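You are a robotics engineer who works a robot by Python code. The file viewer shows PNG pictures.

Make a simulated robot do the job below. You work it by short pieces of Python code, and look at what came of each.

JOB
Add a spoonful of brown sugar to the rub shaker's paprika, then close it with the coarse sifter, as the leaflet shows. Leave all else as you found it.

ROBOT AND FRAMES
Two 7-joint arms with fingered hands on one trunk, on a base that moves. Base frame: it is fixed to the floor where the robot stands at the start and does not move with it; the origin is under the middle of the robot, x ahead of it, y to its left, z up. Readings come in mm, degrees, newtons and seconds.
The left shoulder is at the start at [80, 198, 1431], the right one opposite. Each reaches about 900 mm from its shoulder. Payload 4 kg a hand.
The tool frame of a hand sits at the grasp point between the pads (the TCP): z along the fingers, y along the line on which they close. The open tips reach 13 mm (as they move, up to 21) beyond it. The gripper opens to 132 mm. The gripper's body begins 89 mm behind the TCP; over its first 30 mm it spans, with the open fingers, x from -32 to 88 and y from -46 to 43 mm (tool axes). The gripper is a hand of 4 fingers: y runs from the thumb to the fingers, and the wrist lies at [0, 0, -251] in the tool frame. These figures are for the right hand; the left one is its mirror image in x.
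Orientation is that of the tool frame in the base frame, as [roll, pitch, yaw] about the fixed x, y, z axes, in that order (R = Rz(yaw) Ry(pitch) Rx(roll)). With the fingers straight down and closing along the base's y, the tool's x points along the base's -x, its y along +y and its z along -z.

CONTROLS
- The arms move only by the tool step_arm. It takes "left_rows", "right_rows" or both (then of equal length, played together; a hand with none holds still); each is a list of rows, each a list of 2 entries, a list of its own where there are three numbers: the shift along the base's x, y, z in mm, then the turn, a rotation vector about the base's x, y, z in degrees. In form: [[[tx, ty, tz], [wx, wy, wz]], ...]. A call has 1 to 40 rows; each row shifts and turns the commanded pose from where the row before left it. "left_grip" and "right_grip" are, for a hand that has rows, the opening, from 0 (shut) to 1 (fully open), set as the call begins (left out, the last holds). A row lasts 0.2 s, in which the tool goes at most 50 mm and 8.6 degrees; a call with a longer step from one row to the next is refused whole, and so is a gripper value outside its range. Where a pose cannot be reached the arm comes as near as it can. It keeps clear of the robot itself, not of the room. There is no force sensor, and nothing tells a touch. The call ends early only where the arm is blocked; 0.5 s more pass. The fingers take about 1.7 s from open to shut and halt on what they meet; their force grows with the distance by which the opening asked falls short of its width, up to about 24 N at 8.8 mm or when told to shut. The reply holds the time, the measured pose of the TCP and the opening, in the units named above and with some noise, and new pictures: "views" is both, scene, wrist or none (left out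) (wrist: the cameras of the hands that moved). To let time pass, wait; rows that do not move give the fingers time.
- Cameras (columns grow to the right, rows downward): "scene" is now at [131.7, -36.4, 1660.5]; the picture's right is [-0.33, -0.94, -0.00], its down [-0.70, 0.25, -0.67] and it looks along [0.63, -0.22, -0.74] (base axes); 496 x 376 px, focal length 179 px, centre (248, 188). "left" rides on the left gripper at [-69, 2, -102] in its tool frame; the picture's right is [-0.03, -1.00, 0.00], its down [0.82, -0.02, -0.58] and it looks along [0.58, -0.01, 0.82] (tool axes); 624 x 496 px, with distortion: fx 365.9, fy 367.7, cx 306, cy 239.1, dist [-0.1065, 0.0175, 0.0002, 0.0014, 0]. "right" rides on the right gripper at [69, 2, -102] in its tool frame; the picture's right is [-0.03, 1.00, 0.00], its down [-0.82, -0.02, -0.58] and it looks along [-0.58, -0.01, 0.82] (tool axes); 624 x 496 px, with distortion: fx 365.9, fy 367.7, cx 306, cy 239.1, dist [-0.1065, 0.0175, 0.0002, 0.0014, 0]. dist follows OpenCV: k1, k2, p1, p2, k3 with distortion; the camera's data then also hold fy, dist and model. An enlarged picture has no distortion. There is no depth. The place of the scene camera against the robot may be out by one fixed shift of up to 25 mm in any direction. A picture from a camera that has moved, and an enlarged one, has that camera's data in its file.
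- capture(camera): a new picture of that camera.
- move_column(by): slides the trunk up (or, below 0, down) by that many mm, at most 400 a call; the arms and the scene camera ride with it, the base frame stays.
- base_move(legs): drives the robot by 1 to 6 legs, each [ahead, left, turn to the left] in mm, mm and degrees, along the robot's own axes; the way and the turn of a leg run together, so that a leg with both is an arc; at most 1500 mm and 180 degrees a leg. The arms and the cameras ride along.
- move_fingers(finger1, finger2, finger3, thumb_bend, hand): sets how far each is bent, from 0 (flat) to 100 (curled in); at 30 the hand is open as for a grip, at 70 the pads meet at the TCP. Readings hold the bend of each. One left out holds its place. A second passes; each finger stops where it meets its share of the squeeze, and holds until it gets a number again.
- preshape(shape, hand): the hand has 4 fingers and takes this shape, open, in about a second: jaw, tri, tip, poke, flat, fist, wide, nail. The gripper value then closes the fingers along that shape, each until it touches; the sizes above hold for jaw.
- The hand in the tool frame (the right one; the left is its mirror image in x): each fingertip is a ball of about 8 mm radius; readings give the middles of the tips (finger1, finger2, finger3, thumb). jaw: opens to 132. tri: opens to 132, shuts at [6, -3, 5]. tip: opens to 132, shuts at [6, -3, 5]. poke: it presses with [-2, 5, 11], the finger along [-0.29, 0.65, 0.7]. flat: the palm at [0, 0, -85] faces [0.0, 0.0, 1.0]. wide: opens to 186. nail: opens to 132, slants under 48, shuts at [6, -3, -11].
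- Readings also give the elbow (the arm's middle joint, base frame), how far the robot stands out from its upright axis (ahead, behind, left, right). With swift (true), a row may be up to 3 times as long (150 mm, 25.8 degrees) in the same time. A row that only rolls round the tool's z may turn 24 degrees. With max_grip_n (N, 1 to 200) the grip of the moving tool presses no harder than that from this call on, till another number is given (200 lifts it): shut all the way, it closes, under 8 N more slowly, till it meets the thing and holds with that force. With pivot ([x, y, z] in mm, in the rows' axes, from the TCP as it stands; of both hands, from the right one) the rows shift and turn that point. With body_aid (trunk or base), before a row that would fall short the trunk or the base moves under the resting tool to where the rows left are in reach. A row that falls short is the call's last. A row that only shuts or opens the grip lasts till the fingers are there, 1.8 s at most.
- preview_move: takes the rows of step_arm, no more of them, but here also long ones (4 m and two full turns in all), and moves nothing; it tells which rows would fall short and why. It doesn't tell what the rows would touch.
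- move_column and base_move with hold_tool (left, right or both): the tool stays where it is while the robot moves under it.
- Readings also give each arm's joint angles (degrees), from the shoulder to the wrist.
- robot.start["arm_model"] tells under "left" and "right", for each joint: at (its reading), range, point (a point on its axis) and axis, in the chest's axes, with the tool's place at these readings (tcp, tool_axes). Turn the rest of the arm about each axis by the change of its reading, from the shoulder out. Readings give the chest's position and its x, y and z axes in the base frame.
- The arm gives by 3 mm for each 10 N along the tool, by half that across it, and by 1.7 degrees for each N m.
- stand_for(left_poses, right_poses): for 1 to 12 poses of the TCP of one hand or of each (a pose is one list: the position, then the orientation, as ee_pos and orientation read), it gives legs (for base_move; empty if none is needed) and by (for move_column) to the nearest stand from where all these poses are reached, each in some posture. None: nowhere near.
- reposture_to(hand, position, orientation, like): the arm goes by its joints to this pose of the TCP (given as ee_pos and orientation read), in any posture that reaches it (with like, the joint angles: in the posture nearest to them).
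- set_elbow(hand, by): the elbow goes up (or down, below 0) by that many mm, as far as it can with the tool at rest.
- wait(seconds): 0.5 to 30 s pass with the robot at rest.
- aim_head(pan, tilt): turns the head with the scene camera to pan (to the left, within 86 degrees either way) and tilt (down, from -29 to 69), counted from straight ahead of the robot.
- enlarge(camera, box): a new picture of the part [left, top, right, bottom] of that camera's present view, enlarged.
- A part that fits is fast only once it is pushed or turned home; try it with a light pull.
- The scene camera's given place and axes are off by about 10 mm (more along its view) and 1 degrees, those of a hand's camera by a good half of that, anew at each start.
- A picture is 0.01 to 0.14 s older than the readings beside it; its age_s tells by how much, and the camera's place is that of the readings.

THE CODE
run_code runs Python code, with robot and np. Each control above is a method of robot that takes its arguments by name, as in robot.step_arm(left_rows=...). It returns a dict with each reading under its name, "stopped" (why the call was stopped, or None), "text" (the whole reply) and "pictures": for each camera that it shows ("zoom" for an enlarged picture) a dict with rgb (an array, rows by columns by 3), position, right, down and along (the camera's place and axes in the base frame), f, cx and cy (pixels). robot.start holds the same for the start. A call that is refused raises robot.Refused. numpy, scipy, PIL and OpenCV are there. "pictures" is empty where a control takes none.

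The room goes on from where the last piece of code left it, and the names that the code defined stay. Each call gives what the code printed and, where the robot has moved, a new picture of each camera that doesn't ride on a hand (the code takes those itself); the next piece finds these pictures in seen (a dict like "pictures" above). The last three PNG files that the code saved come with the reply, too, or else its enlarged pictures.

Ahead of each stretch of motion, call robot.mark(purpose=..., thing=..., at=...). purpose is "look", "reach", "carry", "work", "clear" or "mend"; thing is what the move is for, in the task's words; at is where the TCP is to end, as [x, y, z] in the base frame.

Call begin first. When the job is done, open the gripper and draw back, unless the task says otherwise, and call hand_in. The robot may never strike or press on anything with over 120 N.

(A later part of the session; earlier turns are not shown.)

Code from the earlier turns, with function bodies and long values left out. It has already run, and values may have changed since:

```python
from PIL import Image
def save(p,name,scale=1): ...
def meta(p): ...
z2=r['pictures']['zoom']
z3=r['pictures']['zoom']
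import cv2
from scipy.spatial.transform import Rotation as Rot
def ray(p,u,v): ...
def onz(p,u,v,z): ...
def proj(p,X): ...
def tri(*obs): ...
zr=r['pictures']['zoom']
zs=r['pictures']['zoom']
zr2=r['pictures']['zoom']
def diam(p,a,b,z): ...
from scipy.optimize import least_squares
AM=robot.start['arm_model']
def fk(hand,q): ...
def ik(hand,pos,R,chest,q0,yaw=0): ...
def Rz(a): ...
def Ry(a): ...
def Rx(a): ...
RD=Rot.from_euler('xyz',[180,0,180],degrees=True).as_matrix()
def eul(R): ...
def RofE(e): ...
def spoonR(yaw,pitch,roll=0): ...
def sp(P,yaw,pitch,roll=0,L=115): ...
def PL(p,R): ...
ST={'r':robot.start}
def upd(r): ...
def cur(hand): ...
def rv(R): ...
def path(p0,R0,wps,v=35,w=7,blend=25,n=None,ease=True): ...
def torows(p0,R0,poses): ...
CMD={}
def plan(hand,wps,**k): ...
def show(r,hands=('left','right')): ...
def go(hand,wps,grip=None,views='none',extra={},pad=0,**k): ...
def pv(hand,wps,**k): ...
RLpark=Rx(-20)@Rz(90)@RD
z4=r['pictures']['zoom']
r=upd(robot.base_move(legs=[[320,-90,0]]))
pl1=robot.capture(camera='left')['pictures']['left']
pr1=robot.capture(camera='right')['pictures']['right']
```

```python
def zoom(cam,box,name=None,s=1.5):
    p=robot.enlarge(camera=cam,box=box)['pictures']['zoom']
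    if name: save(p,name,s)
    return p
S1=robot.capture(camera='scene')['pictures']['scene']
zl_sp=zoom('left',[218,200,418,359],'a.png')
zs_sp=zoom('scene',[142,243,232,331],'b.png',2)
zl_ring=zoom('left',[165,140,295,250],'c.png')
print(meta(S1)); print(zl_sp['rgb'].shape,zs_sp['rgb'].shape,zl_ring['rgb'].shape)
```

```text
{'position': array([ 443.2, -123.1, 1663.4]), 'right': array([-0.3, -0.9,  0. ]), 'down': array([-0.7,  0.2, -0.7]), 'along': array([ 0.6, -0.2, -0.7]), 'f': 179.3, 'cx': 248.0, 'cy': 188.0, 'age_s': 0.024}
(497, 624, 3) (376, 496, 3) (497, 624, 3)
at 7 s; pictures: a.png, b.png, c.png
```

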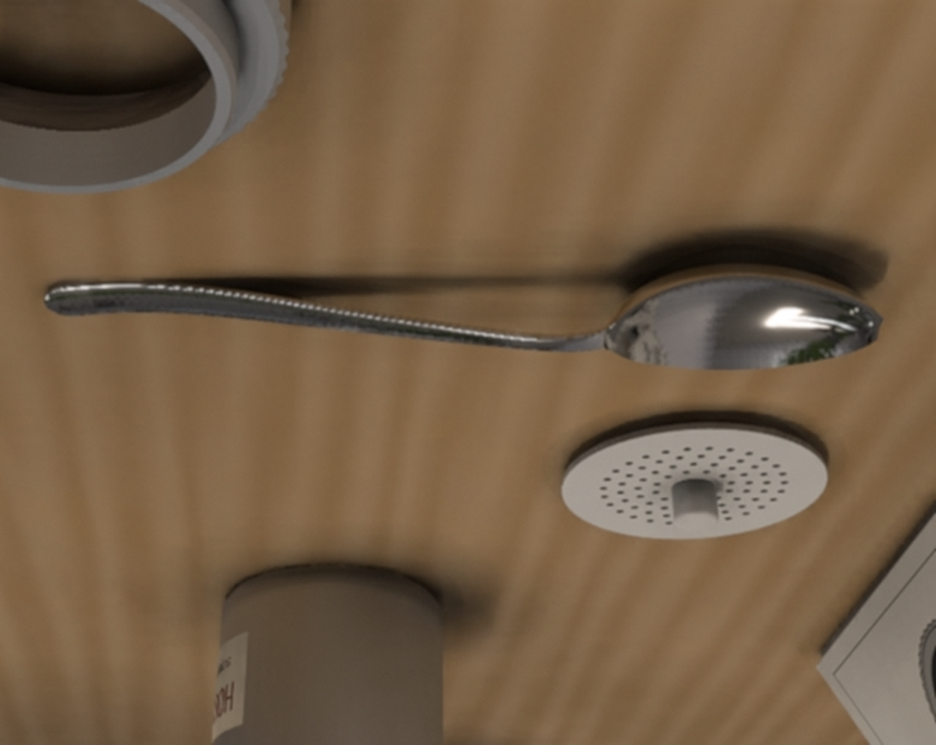

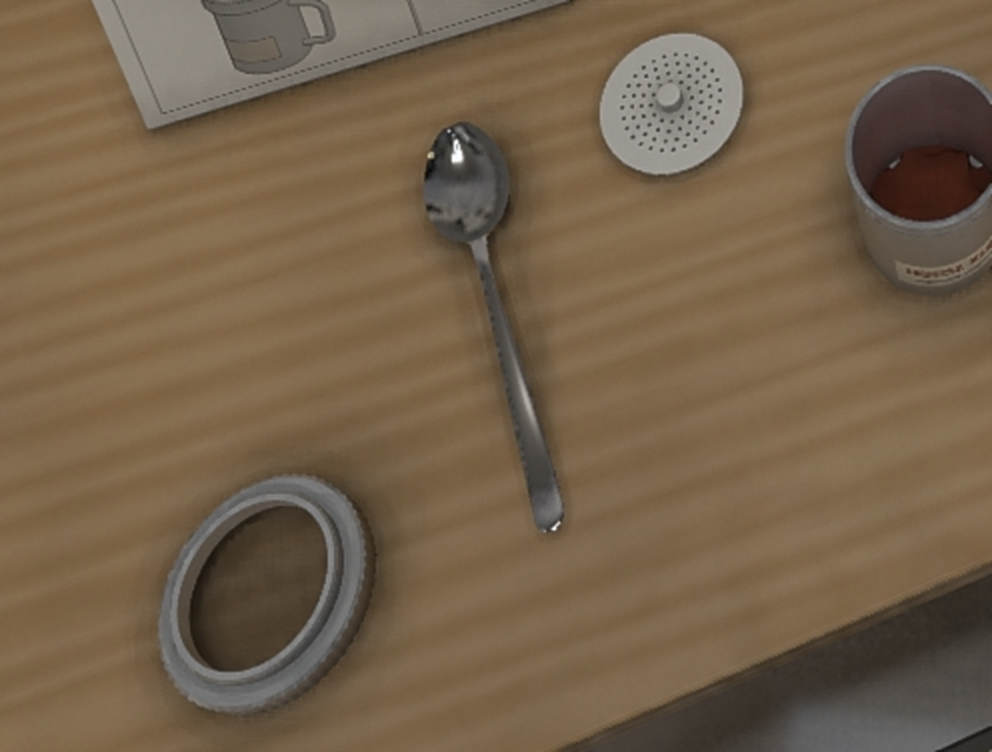

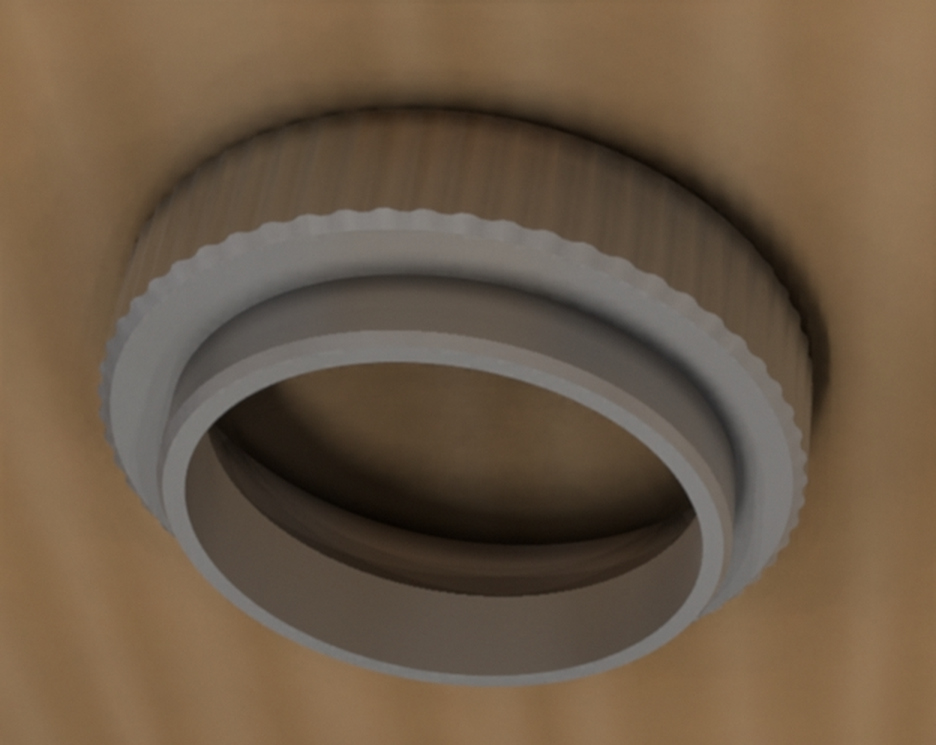

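```python
zs_mug=zoom('scene',[195,235,265,288],'a.png',2)
zl_mug=zoom('left',[245,285,425,428],'b.png')
zr_lids=zoom('right',[170,320,370,479],'c.png')
```

```text
at 7 s; pictures: a.png, b.png, c.png
```

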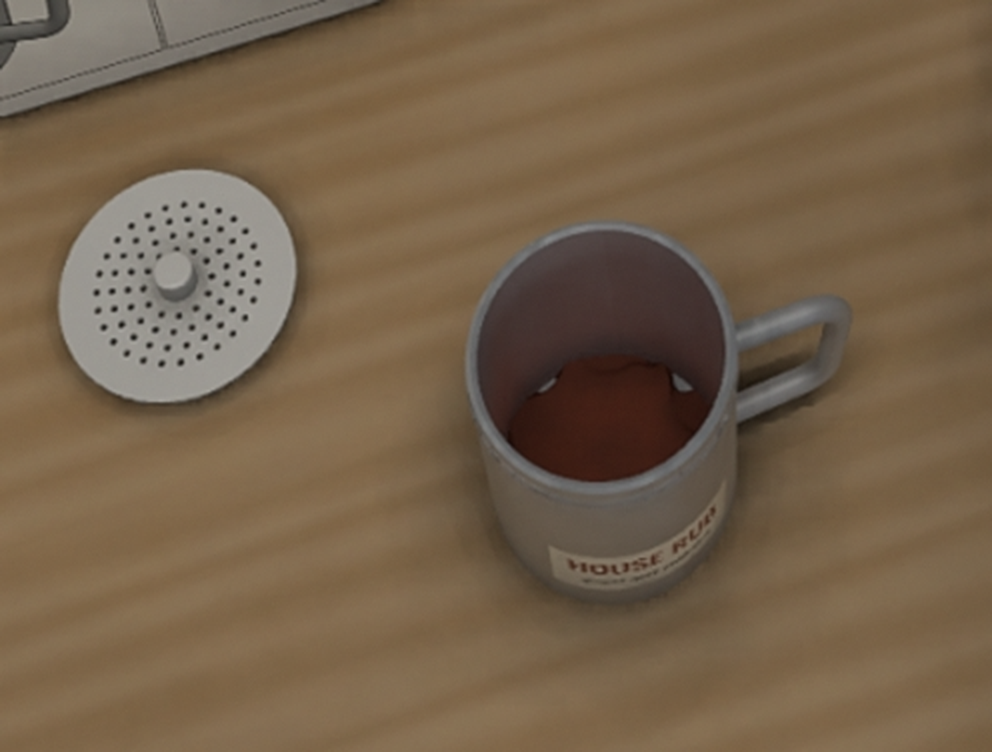

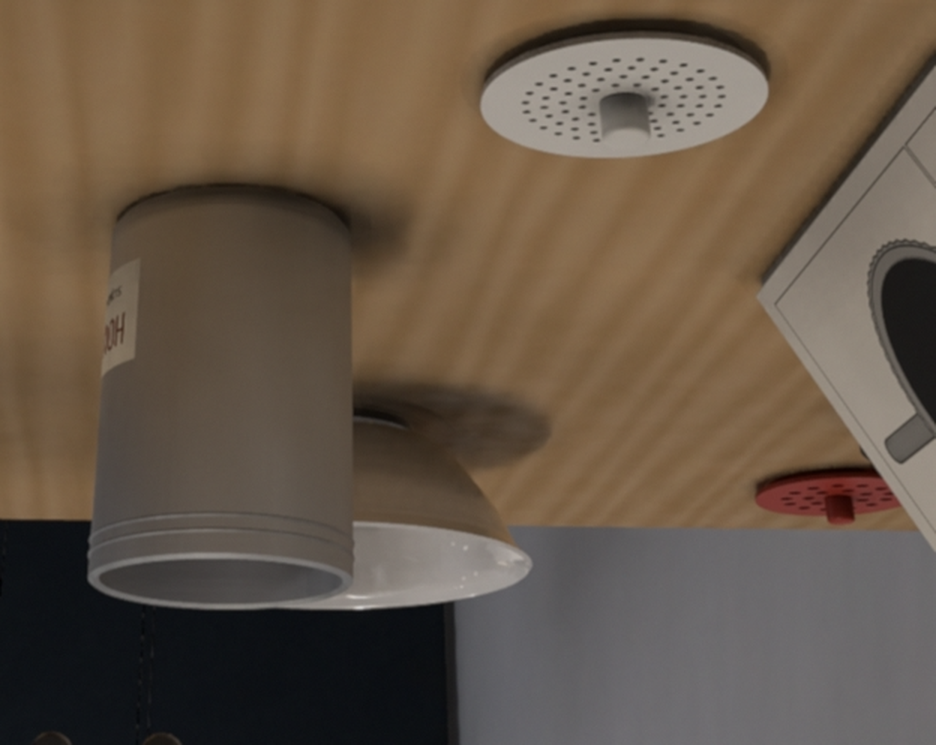

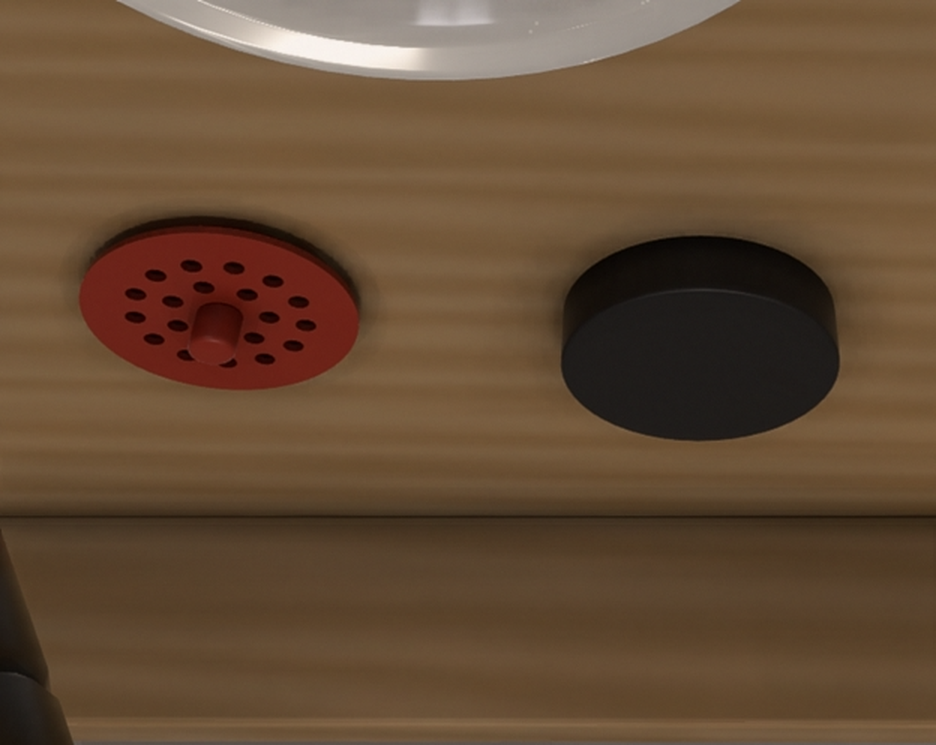

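```python
zs_lids=zoom('scene',[235,180,295,225],'a.png',2)
zr_bowl=zoom('right',[115,125,390,344],'b.png')
zs_leaf=zoom('scene',[140,178,240,254],'c.png',2)
```

```text
at 7 s; pictures: a.png, b.png, c.png
```

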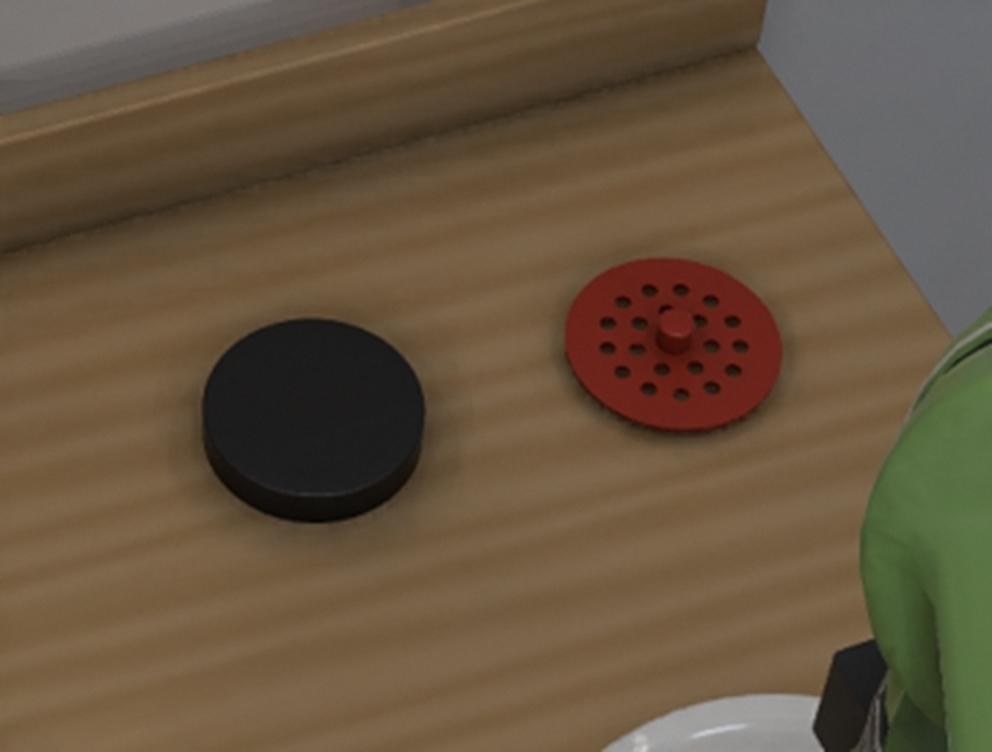

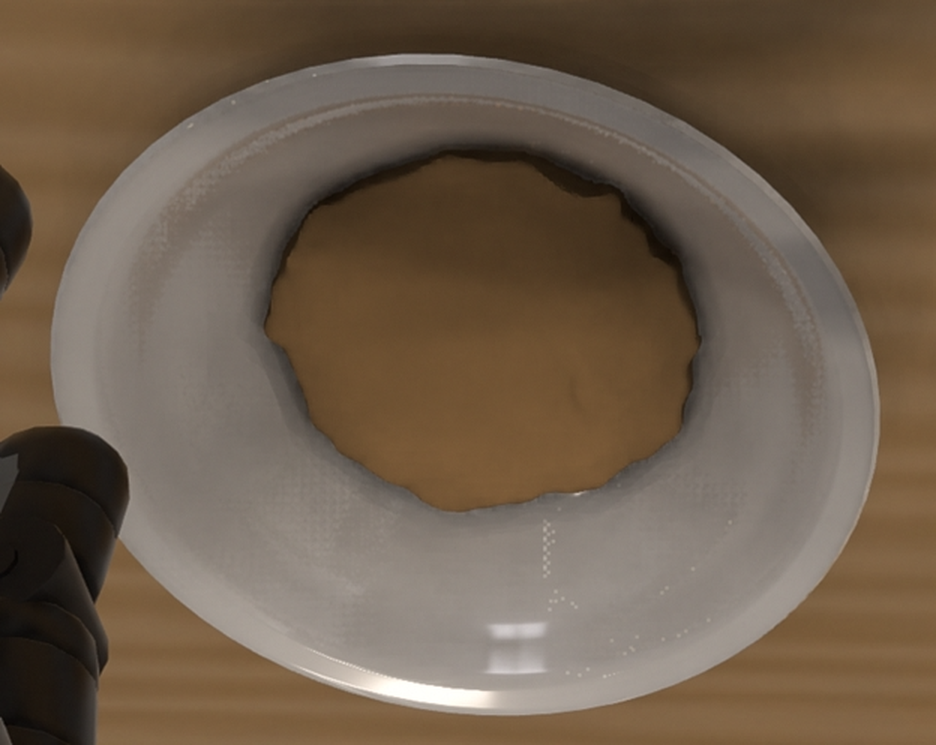

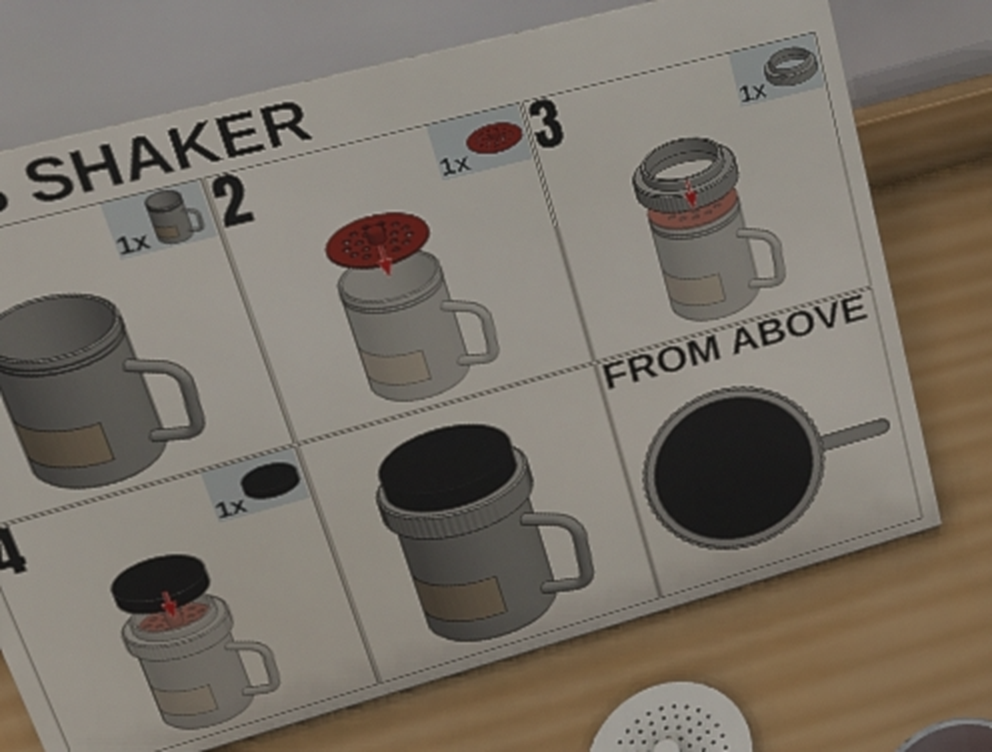

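```python
def V(p,cam,grp,s): return dict(p=p,cam=cam,grp=grp,s=s)
VW=dict(zs=V(zs,'scene','s0',2),zr=V(zr,'right','r0',1.5),z2=V(z2,'scene','s0',2),z3=V(z3,'scene','s0',2),zr2=V(zr2,'right','r0',1.5),z4=V(z4,'scene','s0b',2),
 zl_sp=V(zl_sp,'left','l1',1.5),zs_sp=V(zs_sp,'scene','s1',2),zl_ring=V(zl_ring,'left','l1',1.5),zs_mug=V(zs_mug,'scene','s1',2),zl_mug=V(zl_mug,'left','l1',1.5),
 zr_lids=V(zr_lids,'right','r1',1.5),zs_lids=V(zs_lids,'scene','s1',2),zr_bowl=V(zr_bowl,'right','r1',1.5),zs_leaf=V(zs_leaf,'scene','s1',2),pr1=V(pr1,'right','r1',1.5))
PO=[('TL','zs',394,549),('TR','zs',587,494),('BL','zs',401,612),('BR','zs',586,556),('TL','zr',637,332),('TR','zr',383,333),('BL','zr',598,198),('BR','zr',361,200),
('rk','z2',593,176),('LR','z2',251,389),('wk','z3',617,199),('LL','z3',86,234),('rk','zr2',337,705),
('stip','z4',418,157),('send','z4',537,542),('sneck','z4',445,268),('wk','z4',668,131),('LL','z4',47,171),
('stip','zl_sp',881,322),('send','zl_sp',45,298),('sneck','zl_sp',607,338),('wk','zl_sp',696,519),('LR','zl_sp',817,668),('BL','zl_sp',247,632),('TL','zl_sp',243,725),
('stip','zs_sp',457,122),('send','zs_sp',550,532),('sneck','zs_sp',477,239),('wk','zs_sp',668,95),('LL','zs_sp',149,129),
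('wk','zs_mug',173,270),('TL','zs_mug',549,546),('TR','zs_mug',726,481),('BL','zs_mug',556,580),
('wk','zl_mug',626,139),('BL','zl_mug',140,259),('TL','zl_mug',135,359),('LR','zl_mug',757,297),('rk','zl_mug',841,519),
('rk','zr_lids',211,349),('rk','zs_lids',676,323),('LR','zs_leaf',941,524),('TR','pr1',884,240),('BR','pr1',848,211),('LR','pr1',697,493)]
CO=[('rim','zs',[(451,208),(306,325),(596,315),(450,434)]),('rim','zr',[(362,690),(600,605)]),('base','zr',[(462,98)]),('base','zs',[(470,657)]),
('red','z2',[(539,183),(647,186),(590,148),(597,219)]),('cap','z2',[(356,207),(466,207),(411,170),(411,243)]),('bowl','z2',[(500,402),(790,420),(640,304),(650,521)]),
('bowl','zr2',[(776,510),(540,650),(370,322)]),('white','zl_sp',[(562,490),(828,472),(700,423),(690,539)]),
('neck','zs_sp',[(171,620),(337,550),(290,494),(220,684)]),('neck','zl_ring',[(163,490),(725,550),(400,331),(505,687)]),('necki','zl_ring',[(185,490),(703,550),(410,362),(500,676)]),
('ringo','zl_ring',[(100,400),(808,480),(400,208)]),('ringb','zl_ring',[(410,106)]),
('white','zs_mug',[(59,305),(297,265),(192,169),(162,402)]),('rim','zs_mug',[(466,365),(738,350),(606,220),(598,494)]),('rimi','zs_mug',[(477,365),(727,350),(606,230),(598,482)]),
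('white','zl_mug',[(481,105),(768,88),(630,33),(615,157)]),('rim','zl_mug',[(88,578),(353,580),(220,554),(225,608)]),('base','zl_mug',[(235,185)]),('bowl','zl_mug',[(532,565),(360,609),(370,522)]),
('red','zr_lids',[(80,297),(360,320),(200,226),(240,390)]),('cap','zr_lids',[(561,360),(839,358),(700,289),(700,440)]),('capb','zr_lids',[(700,236)]),
('red','zs_lids',[(565,337),(782,350),(662,257),(685,430)]),('cap','zs_lids',[(203,410),(425,410),(310,319),(316,495)]),('capb','zs_lids',[(316,521)]),
('bowl','zr_bowl',[(51,350),(879,410),(425,54),(505,715)])]
# circle: name -> (xname,yname,zname,rname)
CD=dict(rim=('mx','my','mz','mr'),rimi=('mx','my','mz','mri'),base=('mx','my','zt','mrb'),red=('rx','ry','dz','dr'),white=('wx','wy','dz','dr'),cap=('cx','cy','cz','cr'),capb=('cx','cy','zt','cr'),
 bowl=('bx','by','bz','br'),neck=('gx','gy','gz','gr'),necki=('gx','gy','gz','gri'),ringo=('gx','gy','gz1','gro'),ringb=('gx','gy','zt','gro'))
X=dict(mx=705,my=-175,mz=960,mr=37,mri=34,mrb=36,zt=850,rx=985,ry=-485,dz=855,dr=37,wx=803,wy=-58,cx=990,cy=-355,cz=870,cr=37,bx=745,by=-405,bz=910,br=82,gx=650,gy=145,gz=880,gr=33,gri=30,gz1=870,gro=42)
def corr(p,cam,grp=None,X_=None):
    X_=X_ or X
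    A=np.array([p['right'],p['down'],p['along']],float).T
    U,_,Vt=np.linalg.svd(A); A=U@Vt
    t=np.array([X_.get(f'{cam}_t{i}',0) for i in range(3)]); w=np.array([X_.get(f'{cam}_w{i}',0) for i in range(3)])
    tg=np.array([X_.get(f'{grp}_t{i}',0) for i in range(3)]); wg=np.array([X_.get(f'{grp}_w{i}',0) for i in range(3)])
    A2=A@Rot.from_rotvec(np.radians(w+wg)).as_matrix()
    q=dict(p); q['position']=np.array(p['position'])+A@t+tg; q['right'],q['down'],q['along']=A2.T
    return q
def px(u,v,s): return (u+0.5)/s-0.5,(v+0.5)/s-0.5
TH=np.linspace(0,2*np.pi,361)
def circ(c,r): return np.c_[c[0]+r*np.cos(TH),c[1]+r*np.sin(TH),np.full(len(TH),c[2])]
def cdist(q,c,r,pts):
    uv=proj(q,circ(c,r)); out=[]
    for pt in pts:
        d=uv[:-1]-pt; i=np.argmin((d**2).sum(1)); t=uv[i+1]-uv[i-1 if i else -2]; t/=np.linalg.norm(t)
        out.append(t[0]*d[i,1]-t[1]*d[i,0])
    return np.array(out)
PRI={}
def BA(verbose=True,extra=None):
    for cam,st,sw in [('scene',12,0.8),('left',4,0.45),('right',4,0.45)]:
        for i in range(3): PRI[f'{cam}_t{i}']=(0,st); PRI[f'{cam}_w{i}']=(0,sw)
    for g in set(v['grp'] for v in VW.values()):
        for i in range(3): PRI.setdefault(f'{g}_t{i}',(0,(1.5 if i<2 else 0.7) if g[1]=='0' else 0.6)); PRI.setdefault(f'{g}_w{i}',(0,0.12))
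    for k in PRI: X.setdefault(k,PRI[k][0])
    for n in set(o[0] for o in PO):
        if n+'_0' not in X:
            P,_=tri(*[(corr(VW[v]['p'],VW[v]['cam']),*px(a,b,VW[v]['s'])) for m,v,a,b in PO if m==n])
            for i in range(3): X[f'{n}_{i}']=P[i]
    keys=list(X)
    def f(x,lab=None):
        D=dict(zip(keys,x)); Q={k:corr(v['p'],v['cam'],v['grp'],D) for k,v in VW.items()}; res=[]
        def sig(v): return max(0.8, VW[v]['p']['f']*0.0006)
        for n,v,a,b in PO:
            e=(proj(Q[v],[D[f'{n}_{i}'] for i in range(3)])[0]-px(a,b,VW[v]['s']))/sig(v)/1.5; res+=list(e)
            if lab is not None: lab.append((n,v,e))
        for n,v,pts in CO:
            c=[D[k] for k in CD[n]]; e=cdist(Q[v],c[:3],c[3],[np.array(px(a,b,VW[v]['s'])) for a,b in pts])/sig(v); res+=list(e)
            if lab is not None: lab.append((n,v,e))
        res+=[(D[k]-m)/s for k,(m,s) in PRI.items()]
        res+=[(D['mr']-D['mrb']-1)/1.0,(D['rk_0']-D['rx'])/0.5,(D['rk_1']-D['ry'])/0.5,(D['wk_0']-D['wx'])/0.5,(D['wk_1']-D['wy'])/0.5,(D['wk_2']-D['rk_2'])/0.5,(D['LL_2']-D['LR_2'])/1]
        if extra: res+=extra(D,Q)
        return np.array(res)
    s=least_squares(f,[X[k] for k in keys],loss='soft_l1',x_scale='jac',max_nfev=40)
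    X.update(zip(keys,map(float,s.x))); C=np.linalg.pinv(s.jac.T@s.jac); SD=dict(zip(keys,np.sqrt(np.diag(C))))
    lab=[]; f(s.x,lab)
    if verbose:
        print('cost',s.cost,'n',len(s.fun)); print([(n,v,e) for n,v,e in lab if np.abs(e).max()>2])
        print(', '.join(f'{k}={X[k]:.2f}±{SD[k]:.1f}' for k in keys if not any(k.startswith(g+'_') for g in set(v['grp'] for v in VW.values()))))
    return SD
SD=BA()
```

```text
cost 42.24956599101813 n 240
[('white', 'zl_sp', array([-0. , -0.4, -1.9, -2.4])), ('neck', 'zl_ring', array([ 0.6,  0.5, -8.5,  0.1])), ('white', 'zl_mug', array([ 0.2,  0.5, -1.1, -2. ])), ('red', 'zr_lids', array([ 0.7,  0.2, -3. , -1.2]))]
mx=708.43±3.7, my=-178.06±4.6, mz=960.62±3.9, mr=37.79±0.2, mri=34.77±0.3, mrb=35.40±0.9, zt=855.66±3.9, rx=990.42±4.8, ry=-498.03±5.2, dz=860.08±3.9, dr=38.07±0.2, wx=812.68±3.8, wy=-64.25±4.7, cx=1000.61±4.6, cy=-367.08±5.0, cz=870.68±3.9, cr=37.42±0.3, bx=749.05±4.1, by=-416.70±4.8, bz=910.25±3.9, br=83.74±0.5, gx=657.08±3.7, gy=145.33±4.7, gz=883.36±3.9, gr=33.85±0.2, gri=31.09±0.2, gz1=871.96±3.9, gro=43.37±0.3, scene_t0=-4.64±5.3, scene_w0=-0.40±0.2, scene_t1=-16.94±4.5, scene_w1=0.84±0.2, scene_t2=-6.70±5.3, scene_w2=0.29±0.2, left_t0=2.57±3.9, left_w0=0.10±0.1, left_t1=-0.24±3.3, left_w1=0.56±0.3, left_t2=8.87±5.6, left_w2=-0.63±0.3, right_t0=3.04±4.6, right_w0=-0.12±0.2, right_t1=-1.85±3.7, right_w1=-0.20±0.2, right_t2=-3.20±4.1, right_w2=-0.31±0.2, TR_0=680.64±3.8, TR_1=-204.81±4.6, TR_2=905.86±3.9, TL_0=681.33±3.7, TL_1=-151.12±4.6, TL_2=905.68±3.9, BR_0=680.13±3.9, BR_1=-204.25±4.6, BR_2=876.60±4.0, LL_0=892.60±4.2, LL_1=197.78±5.0, LL_2=860.18±4.1, LR_0=885.63±4.0, LR_1=-219.03±4.8, LR_2=860.29±4.0, BL_0=680.84±3.7, BL_1=-151.15±4.6, BL_2=875.93±3.9, wk_0=812.49±3.8, wk_1=-64.21±4.7, wk_2=870.85±3.9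, stip_0=837.51±3.8, stip_1=43.03±4.8, stip_2=867.07±4.0, send_0=638.41±3.7, send_1=28.62±4.7, send_2=858.08±3.9, sneck_0=772.61±3.7, sneck_1=40.33±4.7, sneck_2=871.62±3.9, rk_0=990.41±4.8, rk_1=-498.00±5.2, rk_2=870.25±3.9
at 7 s; pictures: none, as the robot has not moved
```

```python
def tipsW(r,h):
    p=np.array(r[h+'_ee_pos']); R=RofE(r[h+'_orientation']); return np.array([p+R@np.array(t) for t in r[h+'_fingertips']])
def sph(q,c,r=8):
    d=c-np.array(q['position']); L=np.linalg.norm(d); d/=L; a=np.cross(d,[0.3,0.5,0.8]); a/=np.linalg.norm(a); b=np.cross(d,a)
    rr=r*np.sqrt(1-(r/L)**2); return c-d*r*r/L+rr*(np.outer(np.cos(TH),a)+np.outer(np.sin(TH),b))
def draw(q,curves,name,s=1.5,gain=1.0,step=6,crop=None):
    im=np.clip(np.asarray(q['rgb']).astype(float)*gain,0,255).astype('uint8')
    im=cv2.resize(im,None,fx=s,fy=s,interpolation=cv2.INTER_CUBIC); cols=[(0,255,0),(255,0,255),(0,255,255),(255,255,0),(255,80,80),(80,120,255)]
    for i,c in enumerate(curves):
        c=np.atleast_2d(c); uv=(proj(q,c)+0.5)*s-0.5
        for u,v in (uv[::step] if len(uv)>50 else uv):
            if np.isfinite(u) and abs(u)<5000 and abs(v)<5000: cv2.circle(im,(int(round(u)),int(round(v))),1 if len(uv)>3 else 3,cols[i%6],-1)
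    if crop: im=im[crop[1]:crop[3],crop[0]:crop[2]]
    if name: Image.fromarray(im).save(name)
    return im
r1=ST['r']
def tipviews(h,r,name,half=42):
    base=robot.capture(camera=h)['pictures'][h]; T=tipsW(r,h); ims=[]; zs_=[]
    for t in T:
        u,v=proj(base,t)[0]; u=np.clip(u,half*1.26,624-half*1.26); v=np.clip(v,half,496-half)
        z=zoom(h,[int(u-half*1.26),int(v-half),int(u+half*1.26),int(v+half)]); zs_.append(z)
        ims.append(draw(corr(z,h),[sph(corr(z,h),t)],None,s=1,gain=2.5))
    Image.fromarray(np.vstack([np.hstack(ims[:2]),np.hstack(ims[2:])])).save(name); return zs_
tr=tipviews('right',r1,'a.png'); tl=tipviews('left',r1,'b.png')
print(r1['right_fingertips'],r1['left_fingertips'])
```

```text
[[18.2, 73.9, 5.8], [-17.9, 74.7, 5.0], [-17.6, -74.1, 5.8], [18.5, -73.5, 5.4]] [[-17.8, 73.9, 4.7], [18.5, 73.8, 4.9], [18.1, -74.0, 3.6], [-18.3, -74.6, 5.6]]
at 7 s; pictures: a.png, b.png
```

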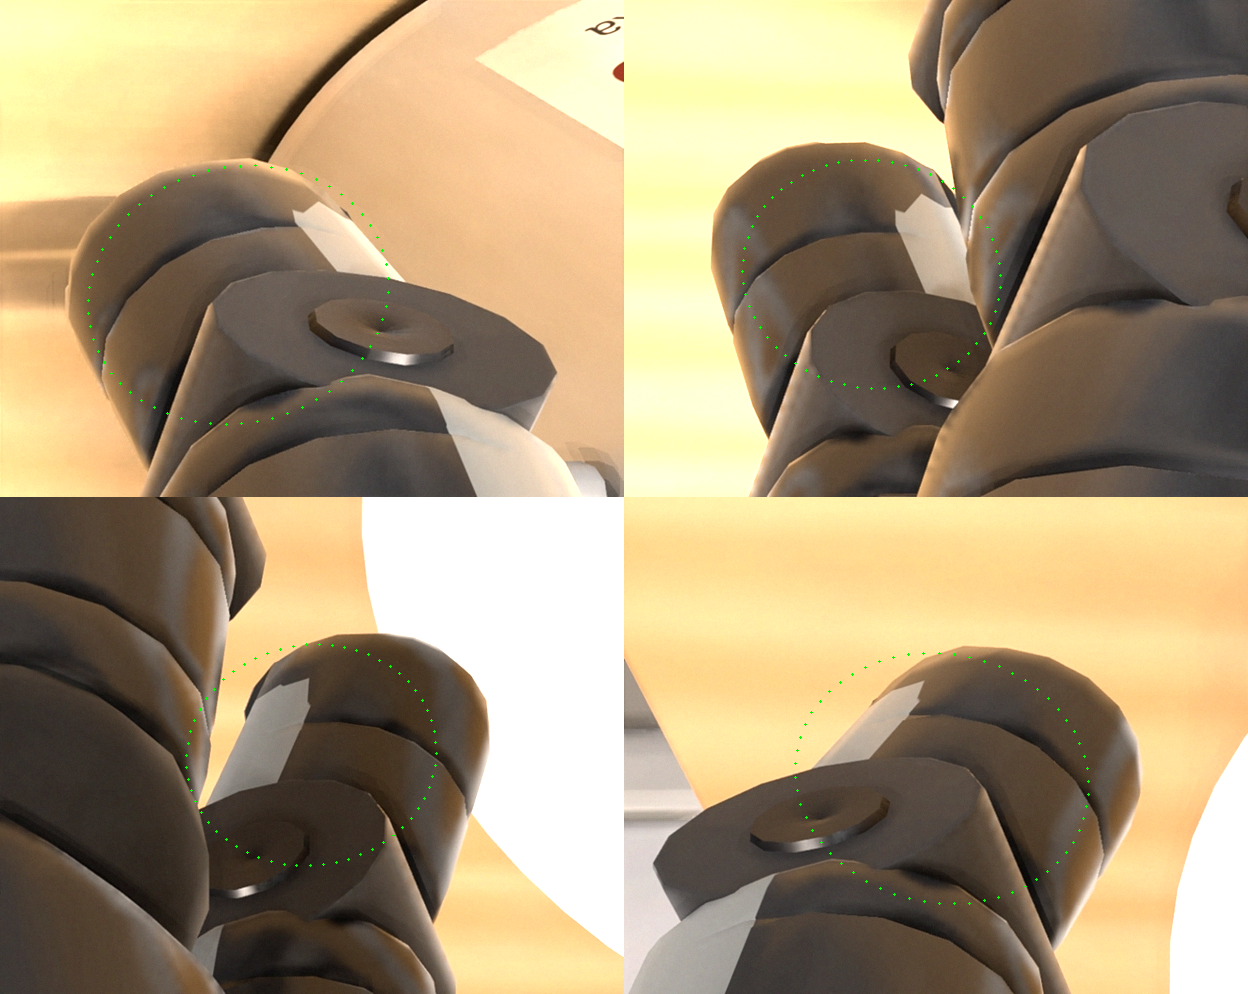

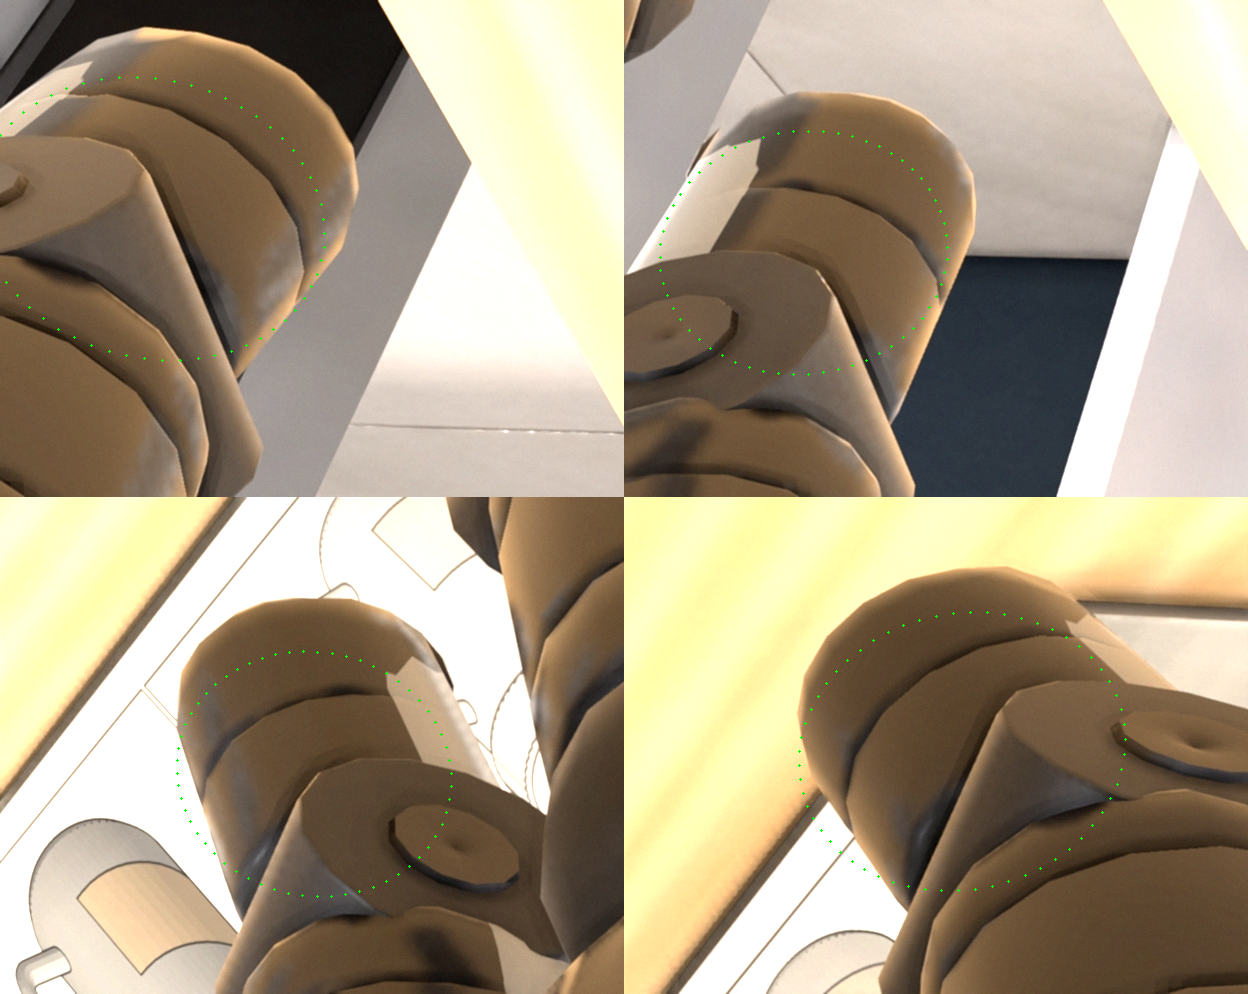

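```python
FO=[('right',0,'ax',381,326),('right',0,'nl',319,201),('right',1,'ax',326,368),('right',1,'nl',297,194),('right',2,'ax',252,358),('right',2,'nl',308,181),('right',3,'ax',198,320),('right',3,'nl',300,183),
('left',0,'nl',94,62),('left',1,'ax',44,333),('left',1,'nl',136,138),('left',2,'ax',456,348),('left',2,'nl',412,158),('left',3,'ax',572,246),('left',3,'nl',456,123)]
# silhouette points on tip balls: (hand,finger,u,v)
SO=[('right',0,245,158),('right',0,68,280),('right',1,210,142),('right',1,88,250),('right',2,375,136),('right',2,489,240),('right',3,345,149),('right',3,516,270),
('left',0,150,27),('left',0,357,185),('left',1,200,91),('left',1,352,205),('left',2,315,101),('left',2,178,215),('left',3,365,70),('left',3,175,210)]
for k,v in dict(ax0=9,ax1=6,ax2=-15,nl0=6,nl1=3,nl2=2,so=0.8).items(): X.setdefault(k,v)
for i in range(1): pass
X.update({k:X.get(k,0) for k in ['so2']})
CO=[(n,v,[p for p in pts if not (n=='neck' and v=='zl_ring' and p==(400,331))]) for n,v,pts in CO]
def fingerres(D,Q):
    res=[]
    for h,i,n,u,v in FO:
        z=(tr if h=='right' else tl)[i]; q=corr(z,h,None,D); t=np.array(r1[h+'_fingertips'][i]); 
        t=np.array([np.sign(t[0])*18,np.sign(t[1])*74,5])*0.6+0.4*t
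        loc=t+np.array([D[n+'0']*(1 if h=='right' else -1),D[n+'1']*np.sign(t[1]),D[n+'2']])
        W=np.array(r1[h+'_ee_pos'])+RofE(r1[h+'_orientation'])@loc
        res+=list((proj(q,W)[0]-[u,v])/10)
    for j,(h,i,u,v) in enumerate(SO):
        z=(tr if h=='right' else tl)[i]; q=corr(z,h,None,D); t=np.array(r1[h+'_fingertips'][i]); t=np.array([np.sign(t[0])*18,np.sign(t[1])*74,5])*0.6+0.4*t
        W=np.array(r1[h+'_ee_pos'])+RofE(r1[h+'_orientation'])@t; o,d=ray(q,u,v)
        res.append((np.linalg.norm(np.cross(W-o,d))-8-(D['so'] if j%2==0 else D['so2']))/0.7)
    res+=[(D['so']-0.7)/1.0,(D['so2']-0.3)/0.8]
    return res
SD=BA(extra=fingerres)
def C(name): v=VW[name]; return corr(v['p'],v['cam'],v['grp'])
def P3(n): return np.array([X[f'{n}_{i}'] for i in range(3)])
def onplane(q,u,v,P,nrm):
    o,d=ray(q,u,v); return o+d*((P-o)@nrm)/(d@nrm)
ax=P3('stip')-P3('send'); ax[2]=0; ax/=np.linalg.norm(ax); nrm=np.array([-ax[1],ax[0],0]); print('yaw',np.degrees(np.arctan2(ax[1],ax[0])))
for u,v in [(45,298),(100,297),(200,299),(300,311),(350,319),(400,327),(450,334),(500,341),(550,345),(607,338),(745,322),(881,322)]:
    P=onplane(C('zl_sp'),*px(u,v,1.5),P3('send'),nrm); print(P,'s',round((P-P3('send'))@ax,1),'h',round(P[2]-X['zt'],1))
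print('sugar'); 
for a,b in [((634,384),(455,512)),((722,432),(265,330)),((555,441),(702,343))]:
    print(tri((C('z2'),*px(*a,2)),(C('zr_bowl'),*px(*b,1.5))))
print(tri((C('zr2'),*px(428,437,1.5)),(C('zr_bowl'),*px(455,512,1.5))), tri((C('zr2'),*px(535,376,1.5)),(C('zr_bowl'),*px(574,395,1.5)),(C('z2'),*px(599,437,2))))
```

```text
cost 41.57960561136424 n 287
[('white', 'zl_sp', array([ 0.1, -0.3, -2.1, -2.4])), ('white', 'zl_mug', array([ 0.3,  0.6, -1.2, -2.1])), ('bowl', 'zl_mug', array([ 0.4, -0.5, -2. ])), ('red', 'zr_lids', array([ 0.4,  0.1, -2.8, -1.4]))]
mx=707.11±0.9, my=-179.35±0.8, mz=963.12±1.3, mr=37.80±0.2, mri=34.79±0.2, mrb=35.19±0.9, zt=857.96±1.3, rx=989.48±1.8, ry=-499.96±1.7, dz=862.55±1.4, dr=38.10±0.2, wx=811.37±0.9, wy=-65.63±0.9, cx=999.74±1.7, cy=-368.80±1.3, cz=873.02±1.4, cr=37.47±0.3, bx=747.70±1.2, by=-418.25±0.9, bz=913.08±1.3, br=83.81±0.3, gx=655.82±0.8, gy=144.13±1.1, gz=885.73±1.3, gr=33.71±0.2, gri=31.04±0.2, gz1=874.16±1.3, gro=43.31±0.2, scene_t0=-3.99±3.1, scene_w0=-0.38±0.2, scene_t1=-17.89±2.8, scene_w1=0.91±0.2, scene_t2=-9.74±2.4, scene_w2=0.26±0.2, left_t0=0.95±0.6, left_w0=0.03±0.1, left_t1=1.69±1.0, left_w1=0.60±0.2, left_t2=9.06±1.3, left_w2=-0.59±0.1, right_t0=1.98±0.6, right_w0=-0.10±0.1, right_t1=-1.09±1.0, right_w1=-0.31±0.2, right_t2=-6.52±1.3, right_w2=-0.34±0.1, TR_0=679.31±1.1, TR_1=-206.19±0.9, TR_2=908.38±1.4, TL_0=680.03±1.0, TL_1=-152.47±0.9, TL_2=908.10±1.3, BR_0=678.83±1.4, BR_1=-205.68±0.9, BR_2=879.07±1.5, LL_0=891.04±1.8, LL_1=196.32±1.4, LL_2=862.79±1.8, LR_0=884.38±1.2, LR_1=-220.57±1.4, LR_2=862.92±1.5, BL_0=679.55±1.0, BL_1=-152.55±0.9, BL_2=878.33±1.3, wk_0=811.17±0.9, wk_1=-65.58±0.9, wk_2=873.33±1.4, stip_0=836.13±0.9, stip_1=41.66±1.3, stip_2=869.42±1.5, send_0=637.15±1.0, send_1=27.32±1.2, send_2=860.34±1.4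, sneck_0=771.26±0.8, sneck_1=39.01±1.2, sneck_2=873.94±1.4, rk_0=989.46±1.8, rk_1=-499.92±1.7, rk_2=872.83±1.4, ax0=9.03±1.3, ax1=-5.12±1.0, ax2=-21.11±1.8, nl0=7.16±1.3, nl1=1.84±1.2, nl2=-0.96±1.9, so=0.66±0.9, so2=0.96±0.6
yaw 4.122368891981407
[637.   27.3 860.2] s -0.2 h 2.3
[650.3  28.3 860.1] s 13.2 h 2.2
[674.7  30.  861. ] s 37.6 h 3.0
[699.   31.8 864.6] s 62.0 h 6.7
[711.   32.6 867. ] s 74.0 h 9.0
[722.9  33.5 869.3] s 86.0 h 11.4
[734.8  34.4 871.4] s 97.9 h 13.4
[746.5  35.2 873.4] s 109.7 h 15.4
[758.2  36.  874.6] s 121.4 h 16.6
[771.6  37.  872.9] s 134.8 h 14.9
[804.3  39.4 868.9] s 167.6 h 11.0
[836.   41.7 869.3] s 199.4 h 11.4
sugar
(array([ 777.6, -427.4,  898.3]), [0.1, 0.1])
(array([ 736.6, -467.3,  883.2]), [0.1, 0.1])
(array([ 746.9, -367.9,  891. ]), [8.8, 8.8])
(array([ 797.5, -433.5,  875.6]), [0.4, 0.4]) (array([ 761.4, -399.7,  877.1]), [0.2, 1.2, 1.0])
at 7 s; pictures: none, as the robot has not moved
```

```python
zl_b=zoom('left',[300,355,364,406],None); save(dict(rgb=np.clip(zl_b['rgb']*1.6,0,255)),'a.png',1.5)
q=corr(zl_b,'left','l1')
bc=lambda z:[X['bx'],X['by'],z]
draw(q,[circ(bc(X['bz']),X['br']),circ(bc(X['zt']),38),circ(bc(X['zt']+5),45),circ(bc(X['zt']+20),60)],'b.png',gain=1.6,step=3)
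q=C('zr_bowl')
draw(q,[circ(bc(X['bz']),X['br']),circ(bc(877),50),circ(bc(864),38)],'c.png',gain=1.3,step=3)
```

```text
at 7 s; pictures: a.png, b.png, c.png
```

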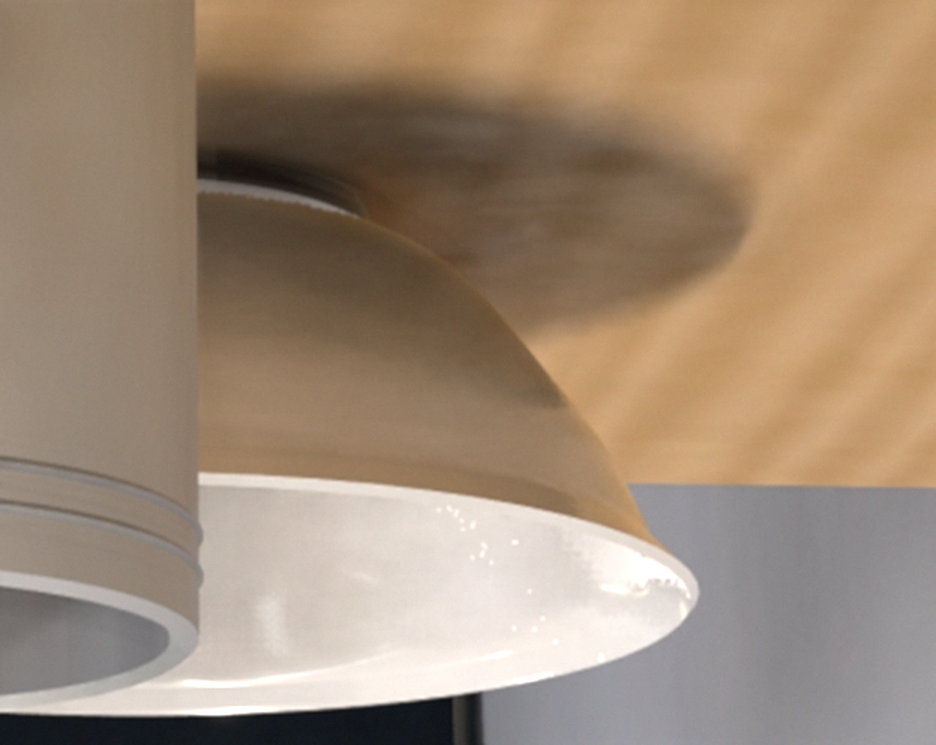

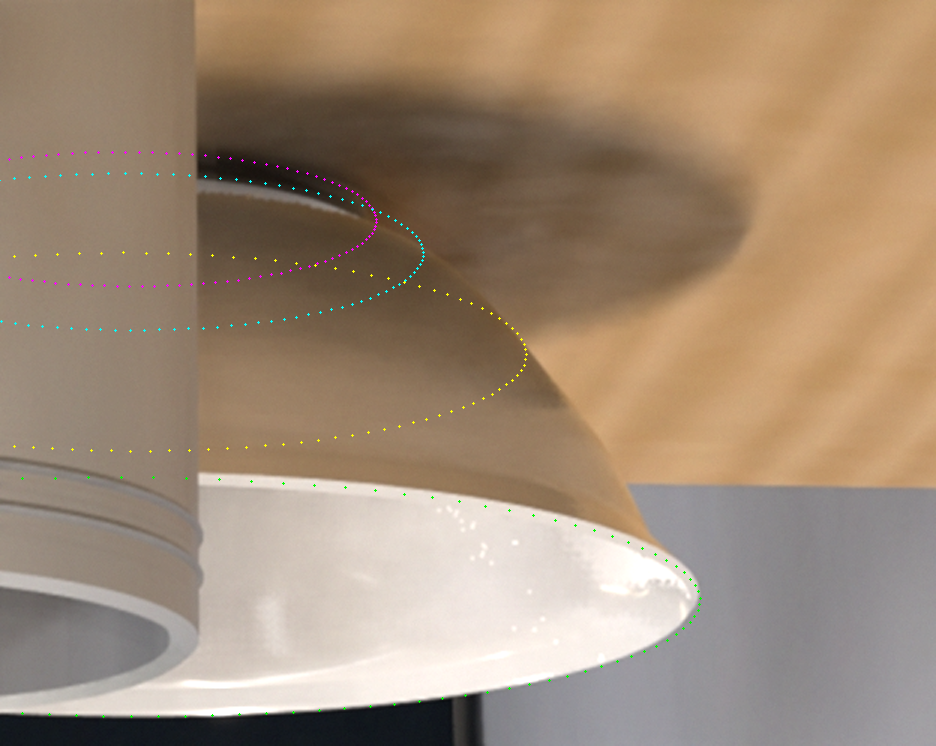

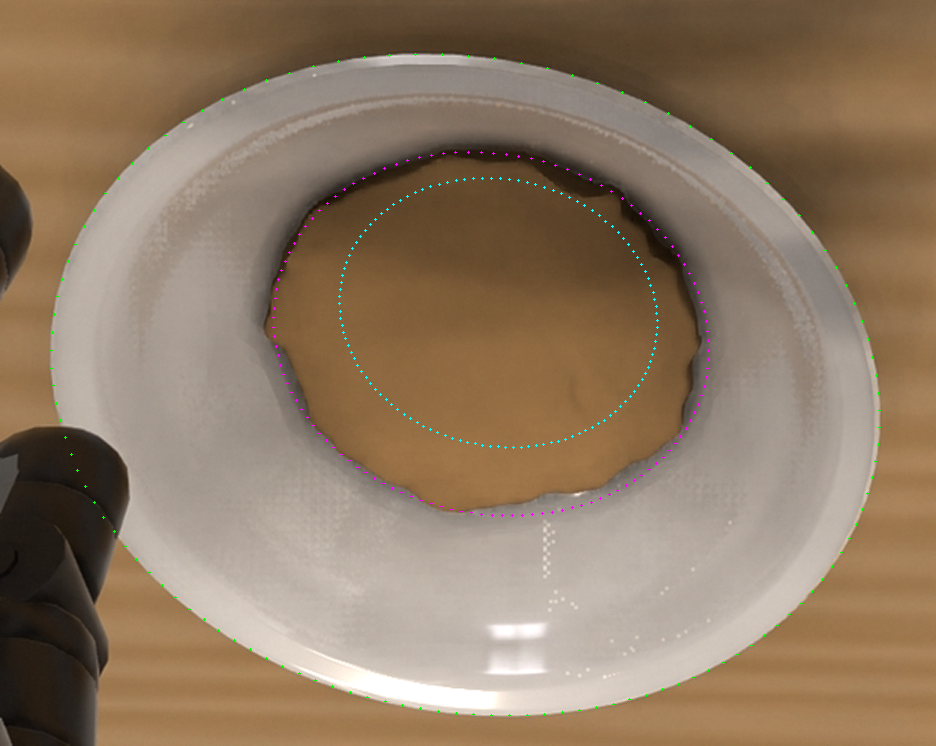

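```python
for v,pts in [('zs_sp',[(484,265),(506,352),(528,440),(546,510)]),('z4',[(452,290),(480,375),(508,460),(531,520)])]:
    for (u,w),h in zip(pts,[16.5,12,5,2]): print(v,onz(C(v),*px(u,w,2),X['zt']+h))
yaw_sp=4.9
Rg=spoonR(yaw_sp,-10)
Pball=np.array([730.5,35.3,870.2]); Pg=Pball-Rg@[0,0,6]
Ph=Pg+[0,0,45]
wps=[([680,-260,1030],spoonR(1,-3)),([700,-100,1030],spoonR(3,-7)),(Ph+[-5,-10,50],Rg),(Ph,Rg)]
pv('right',wps,v=40,blend=45); print(Pg)
```

```text
zs_sp [757.9  37.3 874.5]
zs_sp [716.1  33.4 870. ]
zs_sp [677.1  30.4 863. ]
zs_sp [646.7  27.4 860. ]
z4 [757.5  38.1 874.5]
z4 [715.1  34.6 870. ]
z4 [676.3  31.4 863. ]
z4 [648.3  27.9 860. ]
every row is in reach
right fingertips at the last pose, as now bent (base frame): [[707.0, 106.0, 912.0], [743.0, 109.0, 918.0], [755.0, -38.0, 918.0], [720.0, -41.0, 912.0]]
[729.5  35.2 876.1]
at 7 s; pictures: scene
```

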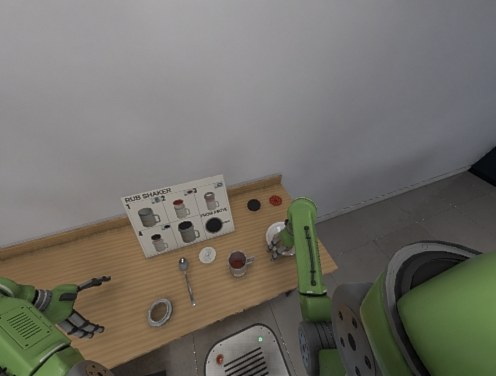

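```python
robot.mark(purpose='reach',thing='spoon',at=[float(x) for x in Pg])
r=go('right',wps,grip=0.17,v=38,blend=45); print(r['right_fingertips'],r['right_bend'])
r2=r
pr2=robot.capture(camera='right')['pictures']['right']
q=corr(pr2,'right'); T=tipsW(r,'right')
draw(q,[np.array([P3('send'),P3('sneck'),P3('stip')]),Pball]+[sph(q,t) for t in T],'a.png',gain=1.2)
zl2=zoom('left',[218,215,418,374]); q=corr(zl2,'left','l1')
draw(q,[np.array([P3('send'),P3('sneck'),P3('stip')]),Pball]+[sph(q,t) for t in T],'b.png',gain=1.5)
```

```text
t 8.0 stopped stopped in row 3 (right hand): the arm was blocked (arm near the robot's body); the commanded pose is now the measured one chest [318.4, -89.1, 1425.4]
right [673.0, -364.9, 1007.0] [-179.7, 0.2, -180.0] w 90.1 q [15.6, -38.7, 62.7, 92.4, 67.8, -157.2, -37.6] elb [391.1, -284.3, 1158.4]
t: 8.0
left_ee_pos: [716.0, 288.4, 1000.1]
left_orientation: [-179.9, -20.2, -90.1]
left_gripper_width: 131.7
left_shape: jaw
left_bend: [30.0, 30.0, 30.0, 30.0]
left_fingertips: [[-17.8, 73.9, 4.7], [18.5, 73.8, 4.9], [18.1, -74.0, 3.6], [-18.3, -74.6, 5.6]]
left_joint angles: [39.9, -17.8, 75.2, 45.1, 132.6, 153.0, -98.8]
left_elbow: [477.6, 178.7, 1205.6]
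right_ee_pos: [673.0, -364.9, 1007.0]
right_orientation: [-179.7, 0.2, -180.0]
right_gripper_width: 90.1
right_shape: jaw
right_bend: [46.0, 46.0, 46.0, 40.0]
right_fingertips: [[18.2, 48.4, 4.6], [-17.9, 48.2, 4.5], [-18.4, -48.2, 5.2], [18.6, -54.8, 3.8]]
right_joint angles: [15.6, -38.7, 62.7, 92.4, 67.8, -157.2, -37.6]
right_elbow: [391.1, -284.3, 1158.4]
right joints allow a turn about the tool's z of: [20.0, -140.0]
trunk travel left (down, up): [-835.0, 5.0]
robot x, y, heading: [316.4, -88.2, -0.0]
stands out: [484.0, 275.0, 519.0, 350.0]
chest position: [318.4, -89.1, 1425.4]
chest axes: [[1.0, 0.0002, -0.0012], [-0.0002, 1.0, -0.0002], [0.0012, 0.0002, 1.0]]
head pan, tilt: [-19.5, 47.9]
stopped in row 3 (right hand): the arm was blocked (arm near the robot's body); the commanded pose is now the measured one
  err [ -56.5 -400.1   85.9] [-0.7  9.8 -4.9] rows 15
[[18.2, 48.4, 4.6], [-17.9, 48.2, 4.5], [-18.4, -48.2, 5.2], [18.6, -54.8, 3.8]] [46.0, 46.0, 46.0, 40.0]
at 9 s; pictures: scene, a.png, b.png
```

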